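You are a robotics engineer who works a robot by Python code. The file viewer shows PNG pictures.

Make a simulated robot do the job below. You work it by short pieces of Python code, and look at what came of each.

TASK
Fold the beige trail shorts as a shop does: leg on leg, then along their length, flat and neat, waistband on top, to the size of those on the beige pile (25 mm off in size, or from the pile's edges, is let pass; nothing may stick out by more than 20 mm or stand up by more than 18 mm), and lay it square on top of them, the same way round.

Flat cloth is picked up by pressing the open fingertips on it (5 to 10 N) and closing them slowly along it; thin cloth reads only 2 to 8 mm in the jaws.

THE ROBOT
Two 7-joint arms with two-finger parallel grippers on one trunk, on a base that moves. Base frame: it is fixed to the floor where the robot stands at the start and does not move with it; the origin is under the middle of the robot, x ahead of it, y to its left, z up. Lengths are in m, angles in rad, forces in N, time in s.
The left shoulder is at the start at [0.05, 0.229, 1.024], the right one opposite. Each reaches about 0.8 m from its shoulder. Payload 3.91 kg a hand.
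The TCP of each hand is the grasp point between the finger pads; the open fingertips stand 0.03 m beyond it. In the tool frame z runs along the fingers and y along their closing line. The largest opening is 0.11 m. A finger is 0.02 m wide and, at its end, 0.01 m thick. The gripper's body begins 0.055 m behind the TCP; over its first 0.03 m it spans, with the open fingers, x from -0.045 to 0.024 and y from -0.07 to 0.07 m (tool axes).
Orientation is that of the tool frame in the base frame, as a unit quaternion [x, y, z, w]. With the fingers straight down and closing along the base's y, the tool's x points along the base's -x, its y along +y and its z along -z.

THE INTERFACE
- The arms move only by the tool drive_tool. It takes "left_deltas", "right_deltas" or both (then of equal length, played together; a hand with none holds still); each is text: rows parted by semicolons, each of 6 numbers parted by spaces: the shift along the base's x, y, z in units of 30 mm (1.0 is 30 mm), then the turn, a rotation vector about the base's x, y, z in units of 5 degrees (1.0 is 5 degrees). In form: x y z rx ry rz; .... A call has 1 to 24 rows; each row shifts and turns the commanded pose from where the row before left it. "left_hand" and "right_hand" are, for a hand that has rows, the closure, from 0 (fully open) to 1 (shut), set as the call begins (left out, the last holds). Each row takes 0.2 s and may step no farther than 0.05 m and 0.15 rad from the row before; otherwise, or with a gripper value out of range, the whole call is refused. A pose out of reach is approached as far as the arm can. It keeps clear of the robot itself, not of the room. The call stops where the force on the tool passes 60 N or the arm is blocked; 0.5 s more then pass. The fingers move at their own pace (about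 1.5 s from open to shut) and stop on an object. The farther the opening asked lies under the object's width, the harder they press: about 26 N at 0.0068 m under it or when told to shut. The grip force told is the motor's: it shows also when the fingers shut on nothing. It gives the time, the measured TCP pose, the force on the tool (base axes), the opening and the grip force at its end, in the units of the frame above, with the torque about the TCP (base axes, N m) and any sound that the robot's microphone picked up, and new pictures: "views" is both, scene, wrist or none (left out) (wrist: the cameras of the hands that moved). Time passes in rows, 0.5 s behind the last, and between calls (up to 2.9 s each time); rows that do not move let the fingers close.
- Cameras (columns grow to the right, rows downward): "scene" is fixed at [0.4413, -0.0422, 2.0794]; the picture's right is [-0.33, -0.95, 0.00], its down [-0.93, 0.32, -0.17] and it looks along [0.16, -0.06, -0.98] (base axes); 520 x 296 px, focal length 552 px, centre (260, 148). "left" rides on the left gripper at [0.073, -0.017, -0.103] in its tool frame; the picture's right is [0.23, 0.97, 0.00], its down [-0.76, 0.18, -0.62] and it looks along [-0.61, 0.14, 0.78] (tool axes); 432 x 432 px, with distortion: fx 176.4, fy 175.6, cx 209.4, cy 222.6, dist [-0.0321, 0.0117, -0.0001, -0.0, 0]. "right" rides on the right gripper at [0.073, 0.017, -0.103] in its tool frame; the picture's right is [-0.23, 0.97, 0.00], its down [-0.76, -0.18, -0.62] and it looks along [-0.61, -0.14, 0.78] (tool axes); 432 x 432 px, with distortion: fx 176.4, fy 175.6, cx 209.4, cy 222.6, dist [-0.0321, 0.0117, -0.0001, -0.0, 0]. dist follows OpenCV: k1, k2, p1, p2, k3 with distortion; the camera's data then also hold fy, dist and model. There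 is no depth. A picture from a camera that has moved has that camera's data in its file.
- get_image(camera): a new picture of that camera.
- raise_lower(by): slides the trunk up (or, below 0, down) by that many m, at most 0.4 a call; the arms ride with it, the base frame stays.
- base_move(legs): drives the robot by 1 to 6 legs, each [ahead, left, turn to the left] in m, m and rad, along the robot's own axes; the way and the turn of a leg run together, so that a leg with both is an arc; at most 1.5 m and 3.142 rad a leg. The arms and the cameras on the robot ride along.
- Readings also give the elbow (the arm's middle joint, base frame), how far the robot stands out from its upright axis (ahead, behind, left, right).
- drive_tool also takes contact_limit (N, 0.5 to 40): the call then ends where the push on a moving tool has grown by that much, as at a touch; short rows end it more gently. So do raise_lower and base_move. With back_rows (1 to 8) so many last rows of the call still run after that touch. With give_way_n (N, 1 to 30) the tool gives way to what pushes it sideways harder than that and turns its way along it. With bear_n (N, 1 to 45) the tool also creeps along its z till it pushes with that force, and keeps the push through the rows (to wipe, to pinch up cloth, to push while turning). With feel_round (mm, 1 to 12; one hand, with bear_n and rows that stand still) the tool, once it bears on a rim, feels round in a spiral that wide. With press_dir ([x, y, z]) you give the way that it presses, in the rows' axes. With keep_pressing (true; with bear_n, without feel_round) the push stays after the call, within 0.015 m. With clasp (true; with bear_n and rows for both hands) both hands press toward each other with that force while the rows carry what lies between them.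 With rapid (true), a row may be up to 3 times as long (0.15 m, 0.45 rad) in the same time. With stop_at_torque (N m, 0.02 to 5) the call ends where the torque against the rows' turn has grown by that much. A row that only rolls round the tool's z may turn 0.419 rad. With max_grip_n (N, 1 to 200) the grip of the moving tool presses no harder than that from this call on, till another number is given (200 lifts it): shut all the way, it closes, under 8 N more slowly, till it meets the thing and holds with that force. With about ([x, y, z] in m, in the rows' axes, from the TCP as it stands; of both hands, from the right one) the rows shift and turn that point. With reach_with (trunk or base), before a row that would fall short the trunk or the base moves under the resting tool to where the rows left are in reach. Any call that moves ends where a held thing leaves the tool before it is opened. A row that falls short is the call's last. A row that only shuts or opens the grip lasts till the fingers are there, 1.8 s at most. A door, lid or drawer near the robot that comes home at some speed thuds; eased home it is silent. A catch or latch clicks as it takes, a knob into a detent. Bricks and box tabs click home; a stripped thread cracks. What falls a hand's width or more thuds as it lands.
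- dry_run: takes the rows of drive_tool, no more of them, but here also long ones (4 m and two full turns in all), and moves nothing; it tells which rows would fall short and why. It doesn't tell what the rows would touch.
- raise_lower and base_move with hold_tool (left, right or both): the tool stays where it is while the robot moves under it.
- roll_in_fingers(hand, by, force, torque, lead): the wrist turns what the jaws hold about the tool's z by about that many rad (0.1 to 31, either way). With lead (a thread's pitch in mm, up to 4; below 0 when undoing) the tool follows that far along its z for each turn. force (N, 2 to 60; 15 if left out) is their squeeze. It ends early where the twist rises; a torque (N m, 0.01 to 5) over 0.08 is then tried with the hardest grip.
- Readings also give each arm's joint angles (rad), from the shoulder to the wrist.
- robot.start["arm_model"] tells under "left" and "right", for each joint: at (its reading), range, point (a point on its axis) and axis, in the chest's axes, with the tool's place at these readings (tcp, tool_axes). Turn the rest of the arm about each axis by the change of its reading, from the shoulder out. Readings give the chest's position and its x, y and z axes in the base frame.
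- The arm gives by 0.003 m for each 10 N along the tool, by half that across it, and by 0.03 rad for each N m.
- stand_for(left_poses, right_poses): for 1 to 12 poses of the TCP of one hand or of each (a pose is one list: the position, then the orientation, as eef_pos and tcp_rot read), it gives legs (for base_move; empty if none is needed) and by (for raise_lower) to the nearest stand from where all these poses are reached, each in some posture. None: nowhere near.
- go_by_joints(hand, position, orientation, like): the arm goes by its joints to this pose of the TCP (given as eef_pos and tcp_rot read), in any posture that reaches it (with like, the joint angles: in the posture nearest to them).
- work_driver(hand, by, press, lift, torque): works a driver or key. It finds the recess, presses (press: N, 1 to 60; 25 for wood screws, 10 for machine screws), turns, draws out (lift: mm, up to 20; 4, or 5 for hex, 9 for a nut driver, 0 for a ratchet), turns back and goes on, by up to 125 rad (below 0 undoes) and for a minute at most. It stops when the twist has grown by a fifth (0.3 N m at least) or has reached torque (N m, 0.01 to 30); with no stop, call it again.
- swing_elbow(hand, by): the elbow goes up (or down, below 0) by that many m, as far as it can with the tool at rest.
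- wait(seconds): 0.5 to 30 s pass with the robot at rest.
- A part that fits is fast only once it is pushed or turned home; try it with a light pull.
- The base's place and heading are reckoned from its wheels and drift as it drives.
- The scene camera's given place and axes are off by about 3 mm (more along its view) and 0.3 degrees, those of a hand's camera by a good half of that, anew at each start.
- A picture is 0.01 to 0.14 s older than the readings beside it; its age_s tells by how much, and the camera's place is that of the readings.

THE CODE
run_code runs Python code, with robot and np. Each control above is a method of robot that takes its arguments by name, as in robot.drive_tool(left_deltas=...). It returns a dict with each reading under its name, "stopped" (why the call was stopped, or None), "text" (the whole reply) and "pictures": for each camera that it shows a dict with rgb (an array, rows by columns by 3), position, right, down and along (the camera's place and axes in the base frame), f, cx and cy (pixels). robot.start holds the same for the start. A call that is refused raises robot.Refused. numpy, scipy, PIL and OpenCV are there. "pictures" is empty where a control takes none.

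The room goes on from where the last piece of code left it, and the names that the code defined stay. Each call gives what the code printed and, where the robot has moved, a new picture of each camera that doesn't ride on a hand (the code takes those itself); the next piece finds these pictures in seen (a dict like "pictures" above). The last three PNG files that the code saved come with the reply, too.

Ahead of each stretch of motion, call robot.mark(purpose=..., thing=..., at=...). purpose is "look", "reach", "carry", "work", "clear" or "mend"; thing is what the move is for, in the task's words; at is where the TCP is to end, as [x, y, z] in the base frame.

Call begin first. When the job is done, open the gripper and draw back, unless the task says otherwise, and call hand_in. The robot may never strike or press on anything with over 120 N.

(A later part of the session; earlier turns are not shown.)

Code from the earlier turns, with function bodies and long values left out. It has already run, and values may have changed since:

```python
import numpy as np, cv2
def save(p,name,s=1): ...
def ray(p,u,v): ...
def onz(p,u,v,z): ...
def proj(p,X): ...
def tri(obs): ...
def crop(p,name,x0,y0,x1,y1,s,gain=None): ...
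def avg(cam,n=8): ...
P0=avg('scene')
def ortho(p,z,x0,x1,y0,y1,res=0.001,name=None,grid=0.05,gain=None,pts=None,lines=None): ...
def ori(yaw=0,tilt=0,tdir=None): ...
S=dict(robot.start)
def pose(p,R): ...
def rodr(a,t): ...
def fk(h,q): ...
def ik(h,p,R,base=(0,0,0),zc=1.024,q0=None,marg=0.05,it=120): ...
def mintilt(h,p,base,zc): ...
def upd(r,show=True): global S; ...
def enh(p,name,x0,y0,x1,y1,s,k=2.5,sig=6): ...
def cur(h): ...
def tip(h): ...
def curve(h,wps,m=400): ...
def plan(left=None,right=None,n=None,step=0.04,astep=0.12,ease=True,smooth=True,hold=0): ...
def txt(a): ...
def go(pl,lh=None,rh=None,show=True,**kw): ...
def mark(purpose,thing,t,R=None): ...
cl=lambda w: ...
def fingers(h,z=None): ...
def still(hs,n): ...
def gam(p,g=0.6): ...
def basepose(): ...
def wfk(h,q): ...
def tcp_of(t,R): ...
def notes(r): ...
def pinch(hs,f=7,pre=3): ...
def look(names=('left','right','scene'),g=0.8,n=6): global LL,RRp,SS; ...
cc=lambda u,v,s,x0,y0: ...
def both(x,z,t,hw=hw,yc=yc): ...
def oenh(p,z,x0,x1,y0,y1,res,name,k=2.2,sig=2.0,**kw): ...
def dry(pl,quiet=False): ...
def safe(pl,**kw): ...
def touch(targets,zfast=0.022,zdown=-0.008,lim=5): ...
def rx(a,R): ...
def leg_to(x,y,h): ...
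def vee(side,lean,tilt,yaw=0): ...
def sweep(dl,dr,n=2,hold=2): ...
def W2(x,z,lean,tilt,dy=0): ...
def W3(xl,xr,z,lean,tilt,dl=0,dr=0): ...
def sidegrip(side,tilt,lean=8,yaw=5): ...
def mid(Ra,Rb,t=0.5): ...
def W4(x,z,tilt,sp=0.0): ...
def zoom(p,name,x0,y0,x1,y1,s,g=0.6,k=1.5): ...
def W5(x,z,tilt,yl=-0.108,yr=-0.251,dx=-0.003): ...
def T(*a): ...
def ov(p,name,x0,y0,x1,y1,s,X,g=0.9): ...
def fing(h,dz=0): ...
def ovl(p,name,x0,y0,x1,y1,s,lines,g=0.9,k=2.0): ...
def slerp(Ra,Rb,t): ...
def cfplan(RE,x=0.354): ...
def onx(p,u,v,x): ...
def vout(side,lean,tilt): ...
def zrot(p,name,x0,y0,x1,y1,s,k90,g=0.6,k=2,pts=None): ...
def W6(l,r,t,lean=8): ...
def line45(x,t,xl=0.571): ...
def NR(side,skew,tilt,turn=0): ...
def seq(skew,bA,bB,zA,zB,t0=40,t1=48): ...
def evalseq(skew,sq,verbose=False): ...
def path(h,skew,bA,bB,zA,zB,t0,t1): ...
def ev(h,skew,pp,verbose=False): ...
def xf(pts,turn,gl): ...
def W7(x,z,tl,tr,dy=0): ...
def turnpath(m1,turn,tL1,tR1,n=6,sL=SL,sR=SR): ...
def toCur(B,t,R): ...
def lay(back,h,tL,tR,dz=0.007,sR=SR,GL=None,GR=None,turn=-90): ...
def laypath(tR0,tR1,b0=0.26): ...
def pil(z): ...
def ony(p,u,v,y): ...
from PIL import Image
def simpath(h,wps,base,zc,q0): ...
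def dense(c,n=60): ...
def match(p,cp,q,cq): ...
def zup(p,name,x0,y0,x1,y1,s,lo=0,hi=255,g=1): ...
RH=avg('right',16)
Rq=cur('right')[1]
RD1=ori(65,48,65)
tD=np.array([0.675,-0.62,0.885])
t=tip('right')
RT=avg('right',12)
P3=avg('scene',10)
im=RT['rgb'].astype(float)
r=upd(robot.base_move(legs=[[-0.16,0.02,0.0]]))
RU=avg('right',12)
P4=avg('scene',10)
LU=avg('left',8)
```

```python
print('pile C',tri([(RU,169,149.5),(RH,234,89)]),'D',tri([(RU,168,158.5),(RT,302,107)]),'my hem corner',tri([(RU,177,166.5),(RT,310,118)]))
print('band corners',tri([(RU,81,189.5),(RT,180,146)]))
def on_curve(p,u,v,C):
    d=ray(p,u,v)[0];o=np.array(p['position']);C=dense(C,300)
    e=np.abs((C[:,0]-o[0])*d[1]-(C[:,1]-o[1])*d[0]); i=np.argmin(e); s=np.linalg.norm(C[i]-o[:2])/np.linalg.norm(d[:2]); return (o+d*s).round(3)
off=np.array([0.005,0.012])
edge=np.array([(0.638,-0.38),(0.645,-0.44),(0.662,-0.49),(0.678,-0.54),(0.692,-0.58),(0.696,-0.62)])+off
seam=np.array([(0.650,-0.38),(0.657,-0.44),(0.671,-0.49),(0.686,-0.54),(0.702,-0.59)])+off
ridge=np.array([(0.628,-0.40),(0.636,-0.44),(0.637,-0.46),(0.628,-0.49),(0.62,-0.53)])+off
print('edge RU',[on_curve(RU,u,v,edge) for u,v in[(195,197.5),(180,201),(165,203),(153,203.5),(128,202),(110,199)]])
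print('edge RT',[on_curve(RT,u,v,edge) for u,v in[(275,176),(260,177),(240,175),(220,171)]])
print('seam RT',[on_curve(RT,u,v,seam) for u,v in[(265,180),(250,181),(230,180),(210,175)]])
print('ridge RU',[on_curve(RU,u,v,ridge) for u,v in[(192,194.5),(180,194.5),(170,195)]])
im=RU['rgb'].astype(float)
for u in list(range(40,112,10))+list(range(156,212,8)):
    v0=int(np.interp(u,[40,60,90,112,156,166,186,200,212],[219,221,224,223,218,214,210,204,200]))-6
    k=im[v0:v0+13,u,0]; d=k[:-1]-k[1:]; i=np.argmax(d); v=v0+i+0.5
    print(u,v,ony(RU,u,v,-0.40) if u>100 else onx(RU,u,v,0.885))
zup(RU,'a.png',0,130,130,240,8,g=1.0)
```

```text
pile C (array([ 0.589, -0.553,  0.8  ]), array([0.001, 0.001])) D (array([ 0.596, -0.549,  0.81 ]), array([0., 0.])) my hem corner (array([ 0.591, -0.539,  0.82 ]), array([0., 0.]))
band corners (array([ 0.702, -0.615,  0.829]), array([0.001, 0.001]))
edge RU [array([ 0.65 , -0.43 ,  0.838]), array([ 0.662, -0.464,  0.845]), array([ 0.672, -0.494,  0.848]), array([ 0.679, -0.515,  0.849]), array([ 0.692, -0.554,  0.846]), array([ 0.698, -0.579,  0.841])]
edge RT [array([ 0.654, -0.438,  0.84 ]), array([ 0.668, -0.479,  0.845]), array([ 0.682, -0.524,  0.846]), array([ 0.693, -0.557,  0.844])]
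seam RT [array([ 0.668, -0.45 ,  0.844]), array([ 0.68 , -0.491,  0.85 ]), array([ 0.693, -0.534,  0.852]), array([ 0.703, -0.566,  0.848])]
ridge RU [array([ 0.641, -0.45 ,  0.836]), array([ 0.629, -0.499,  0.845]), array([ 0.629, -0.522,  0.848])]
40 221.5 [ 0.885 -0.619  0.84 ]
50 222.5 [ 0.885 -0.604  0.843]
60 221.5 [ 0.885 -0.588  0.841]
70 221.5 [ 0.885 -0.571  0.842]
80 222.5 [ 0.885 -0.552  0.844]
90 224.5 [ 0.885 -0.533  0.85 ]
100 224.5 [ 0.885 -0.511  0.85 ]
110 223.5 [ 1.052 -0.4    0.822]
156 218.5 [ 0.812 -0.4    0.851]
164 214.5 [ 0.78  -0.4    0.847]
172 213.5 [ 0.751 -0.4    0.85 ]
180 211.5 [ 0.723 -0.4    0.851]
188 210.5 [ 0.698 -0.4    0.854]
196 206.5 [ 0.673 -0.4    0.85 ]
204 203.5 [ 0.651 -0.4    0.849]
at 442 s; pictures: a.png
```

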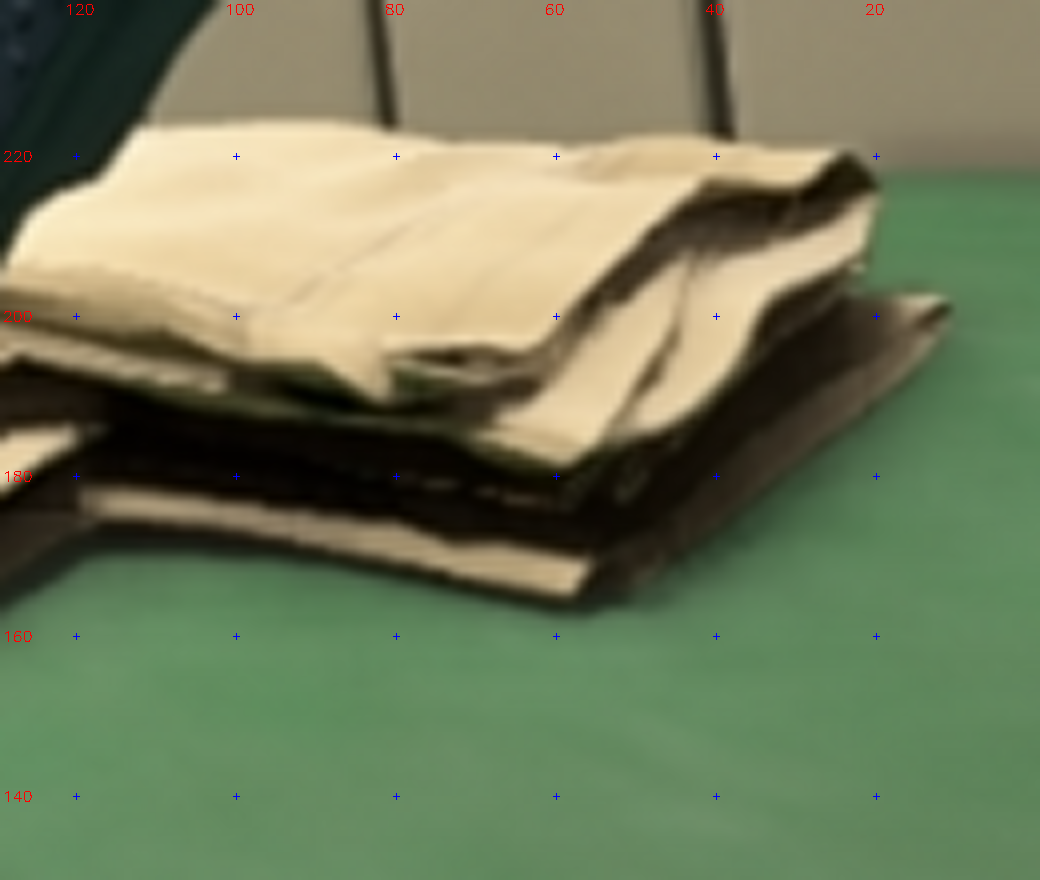

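```python
tl=tip('left');tr=tip('right');Rl=cur('left')[1];Rr=cur('right')[1]
mark('clear','beige trail shorts',tr+[0,0.02,0.09],Rr)
r=safe(plan(left=[(tl+[-0.03,0.03,0.08],Rl)],right=[(tr+[0,0.02,0.09],Rr)],step=0.015),lh=0.0,rh=0.0)
print(S['stands out'])
P5=avg('scene',10); oenh(P5,0.84,0.55,0.95,-0.74,-0.30,0.00045,'a.png',lines=[pil(0.84)])
RW=avg('right',8); Image.fromarray(RW['rgb'][::-1,::-1]).resize((864,864),Image.LANCZOS).save('b.png')
print(np.abs(P5['rgb'].astype(float)-P4['rgb'])[0:125,335:478].mean())
```

```text
t 444.7 stop None base [0.0467, -0.2071, -0.06] chest z 1.0992
  left [0.6878, -0.1787, 0.9773] [0.943, -0.252, 0.209, 0.058] F [-0.6, -1.1, -0.7] w 0.1098 g 0.1 elb [0.4112, 0.0549, 1.0501] q [1.374, 0.229, -1.002, 1.117, 1.026, -1.513, -2.871]
  right [0.5057, -0.5916, 0.9959] [-0.493, 0.77, 0.217, 0.342] F [-2.2, -0.1, -0.9] w 0.1102 g 0.1 elb [0.148, -0.74, 1.095] q [1.484, 1.353, -1.388, 1.552, 2.271, -1.23, -1.094]
[0.69, 0.3, 0.36, 0.58]
0.5906573426573427
at 445 s; pictures: scene, a.png, b.png
```

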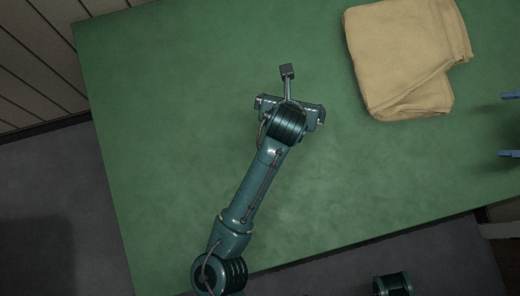

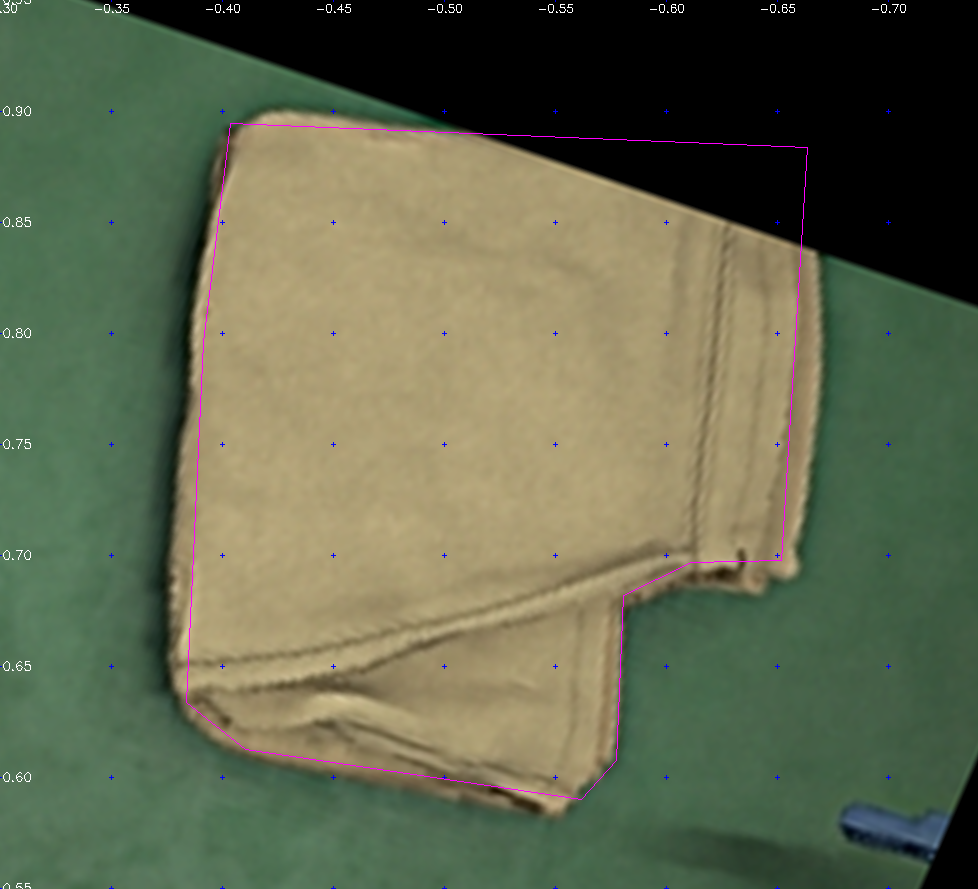

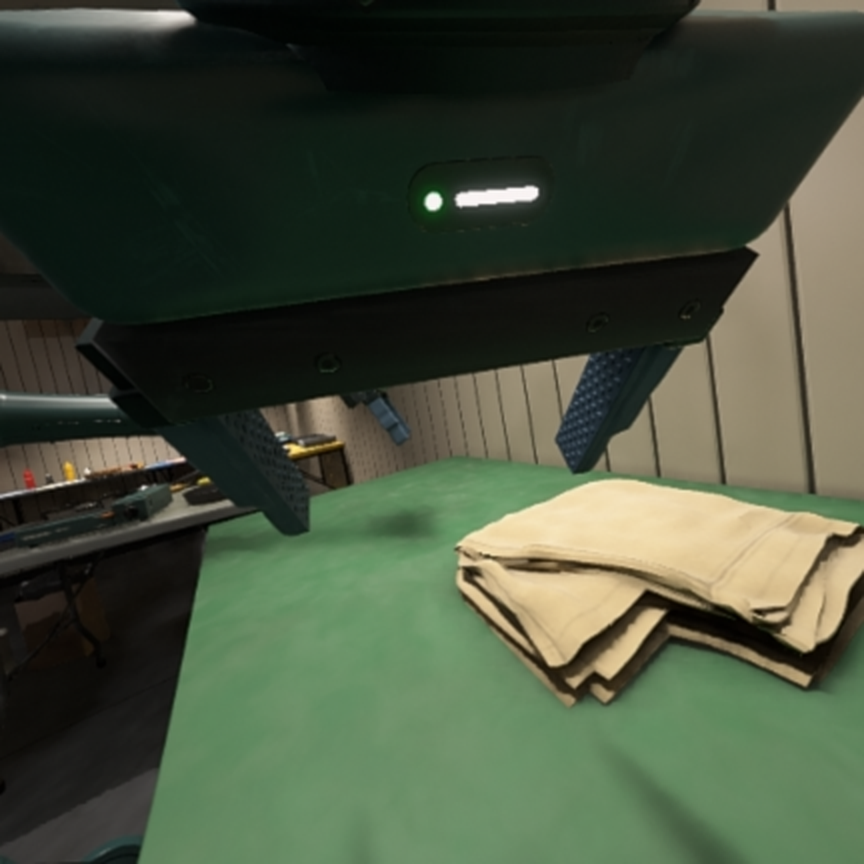

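```python
def red(p,pts):
    uv=proj(p,np.array(pts)).astype(np.float32); a=p['rgb'].astype(np.float32)
    return cv2.remap(a[...,0],uv[:,0][None],uv[:,1][None],cv2.INTER_LINEAR)[0]
def ext(p,z,fix,val,lo,hi):
    s=np.arange(lo,hi,0.0005); pts=[(val,t,z) if fix=='x' else (t,val,z) for t in s]
    k=red(p,pts); m=k>0.5*(np.percentile(k,70)+k[:10].mean()); return s[m][0].round(4),s[m][-1].round(4)
for x in(0.715,0.75,0.79,0.825):
    a=ext(P0,0.826,'x',x,-0.69,-0.34); c=ext(P5,0.838,'x',x,-0.69,-0.34)
    print('x',x,'pile',a,round(a[1]-a[0],3),'mine',c,round(c[1]-c[0],3))
for y in(-0.43,-0.46,-0.49):
    a=ext(P0,0.824,'y',y,0.55,0.915); c=ext(P5,0.838,'y',y,0.55,0.915)
    print('y',y,'pile',a,round(a[1]-a[0],3),'mine',c,round(c[1]-c[0],3))
```

```text
x 0.715 pile (np.float64(-0.6585), np.float64(-0.391)) 0.267 mine (np.float64(-0.661), np.float64(-0.3815)) 0.28
x 0.75 pile (np.float64(-0.659), np.float64(-0.3935)) 0.266 mine (np.float64(-0.6655), np.float64(-0.3835)) 0.282
x 0.79 pile (np.float64(-0.662), np.float64(-0.3955)) 0.266 mine (np.float64(-0.6695), np.float64(-0.388)) 0.282
x 0.825 pile (np.float64(-0.665), np.float64(-0.398)) 0.267 mine (np.float64(-0.668), np.float64(-0.391)) 0.277
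y -0.43 pile (np.float64(0.612), np.float64(0.8985)) 0.286 mine (np.float64(0.6095), np.float64(0.8995)) 0.29
y -0.46 pile (np.float64(0.607), np.float64(0.897)) 0.29 mine (np.float64(0.6045), np.float64(0.8955)) 0.291
y -0.49 pile (np.float64(0.602), np.float64(0.896)) 0.294 mine (np.float64(0.6015), np.float64(0.8915)) 0.29
at 445 s; pictures: none, as the robot has not moved
```

Request:
hand_in()

```text
Handed in.
```

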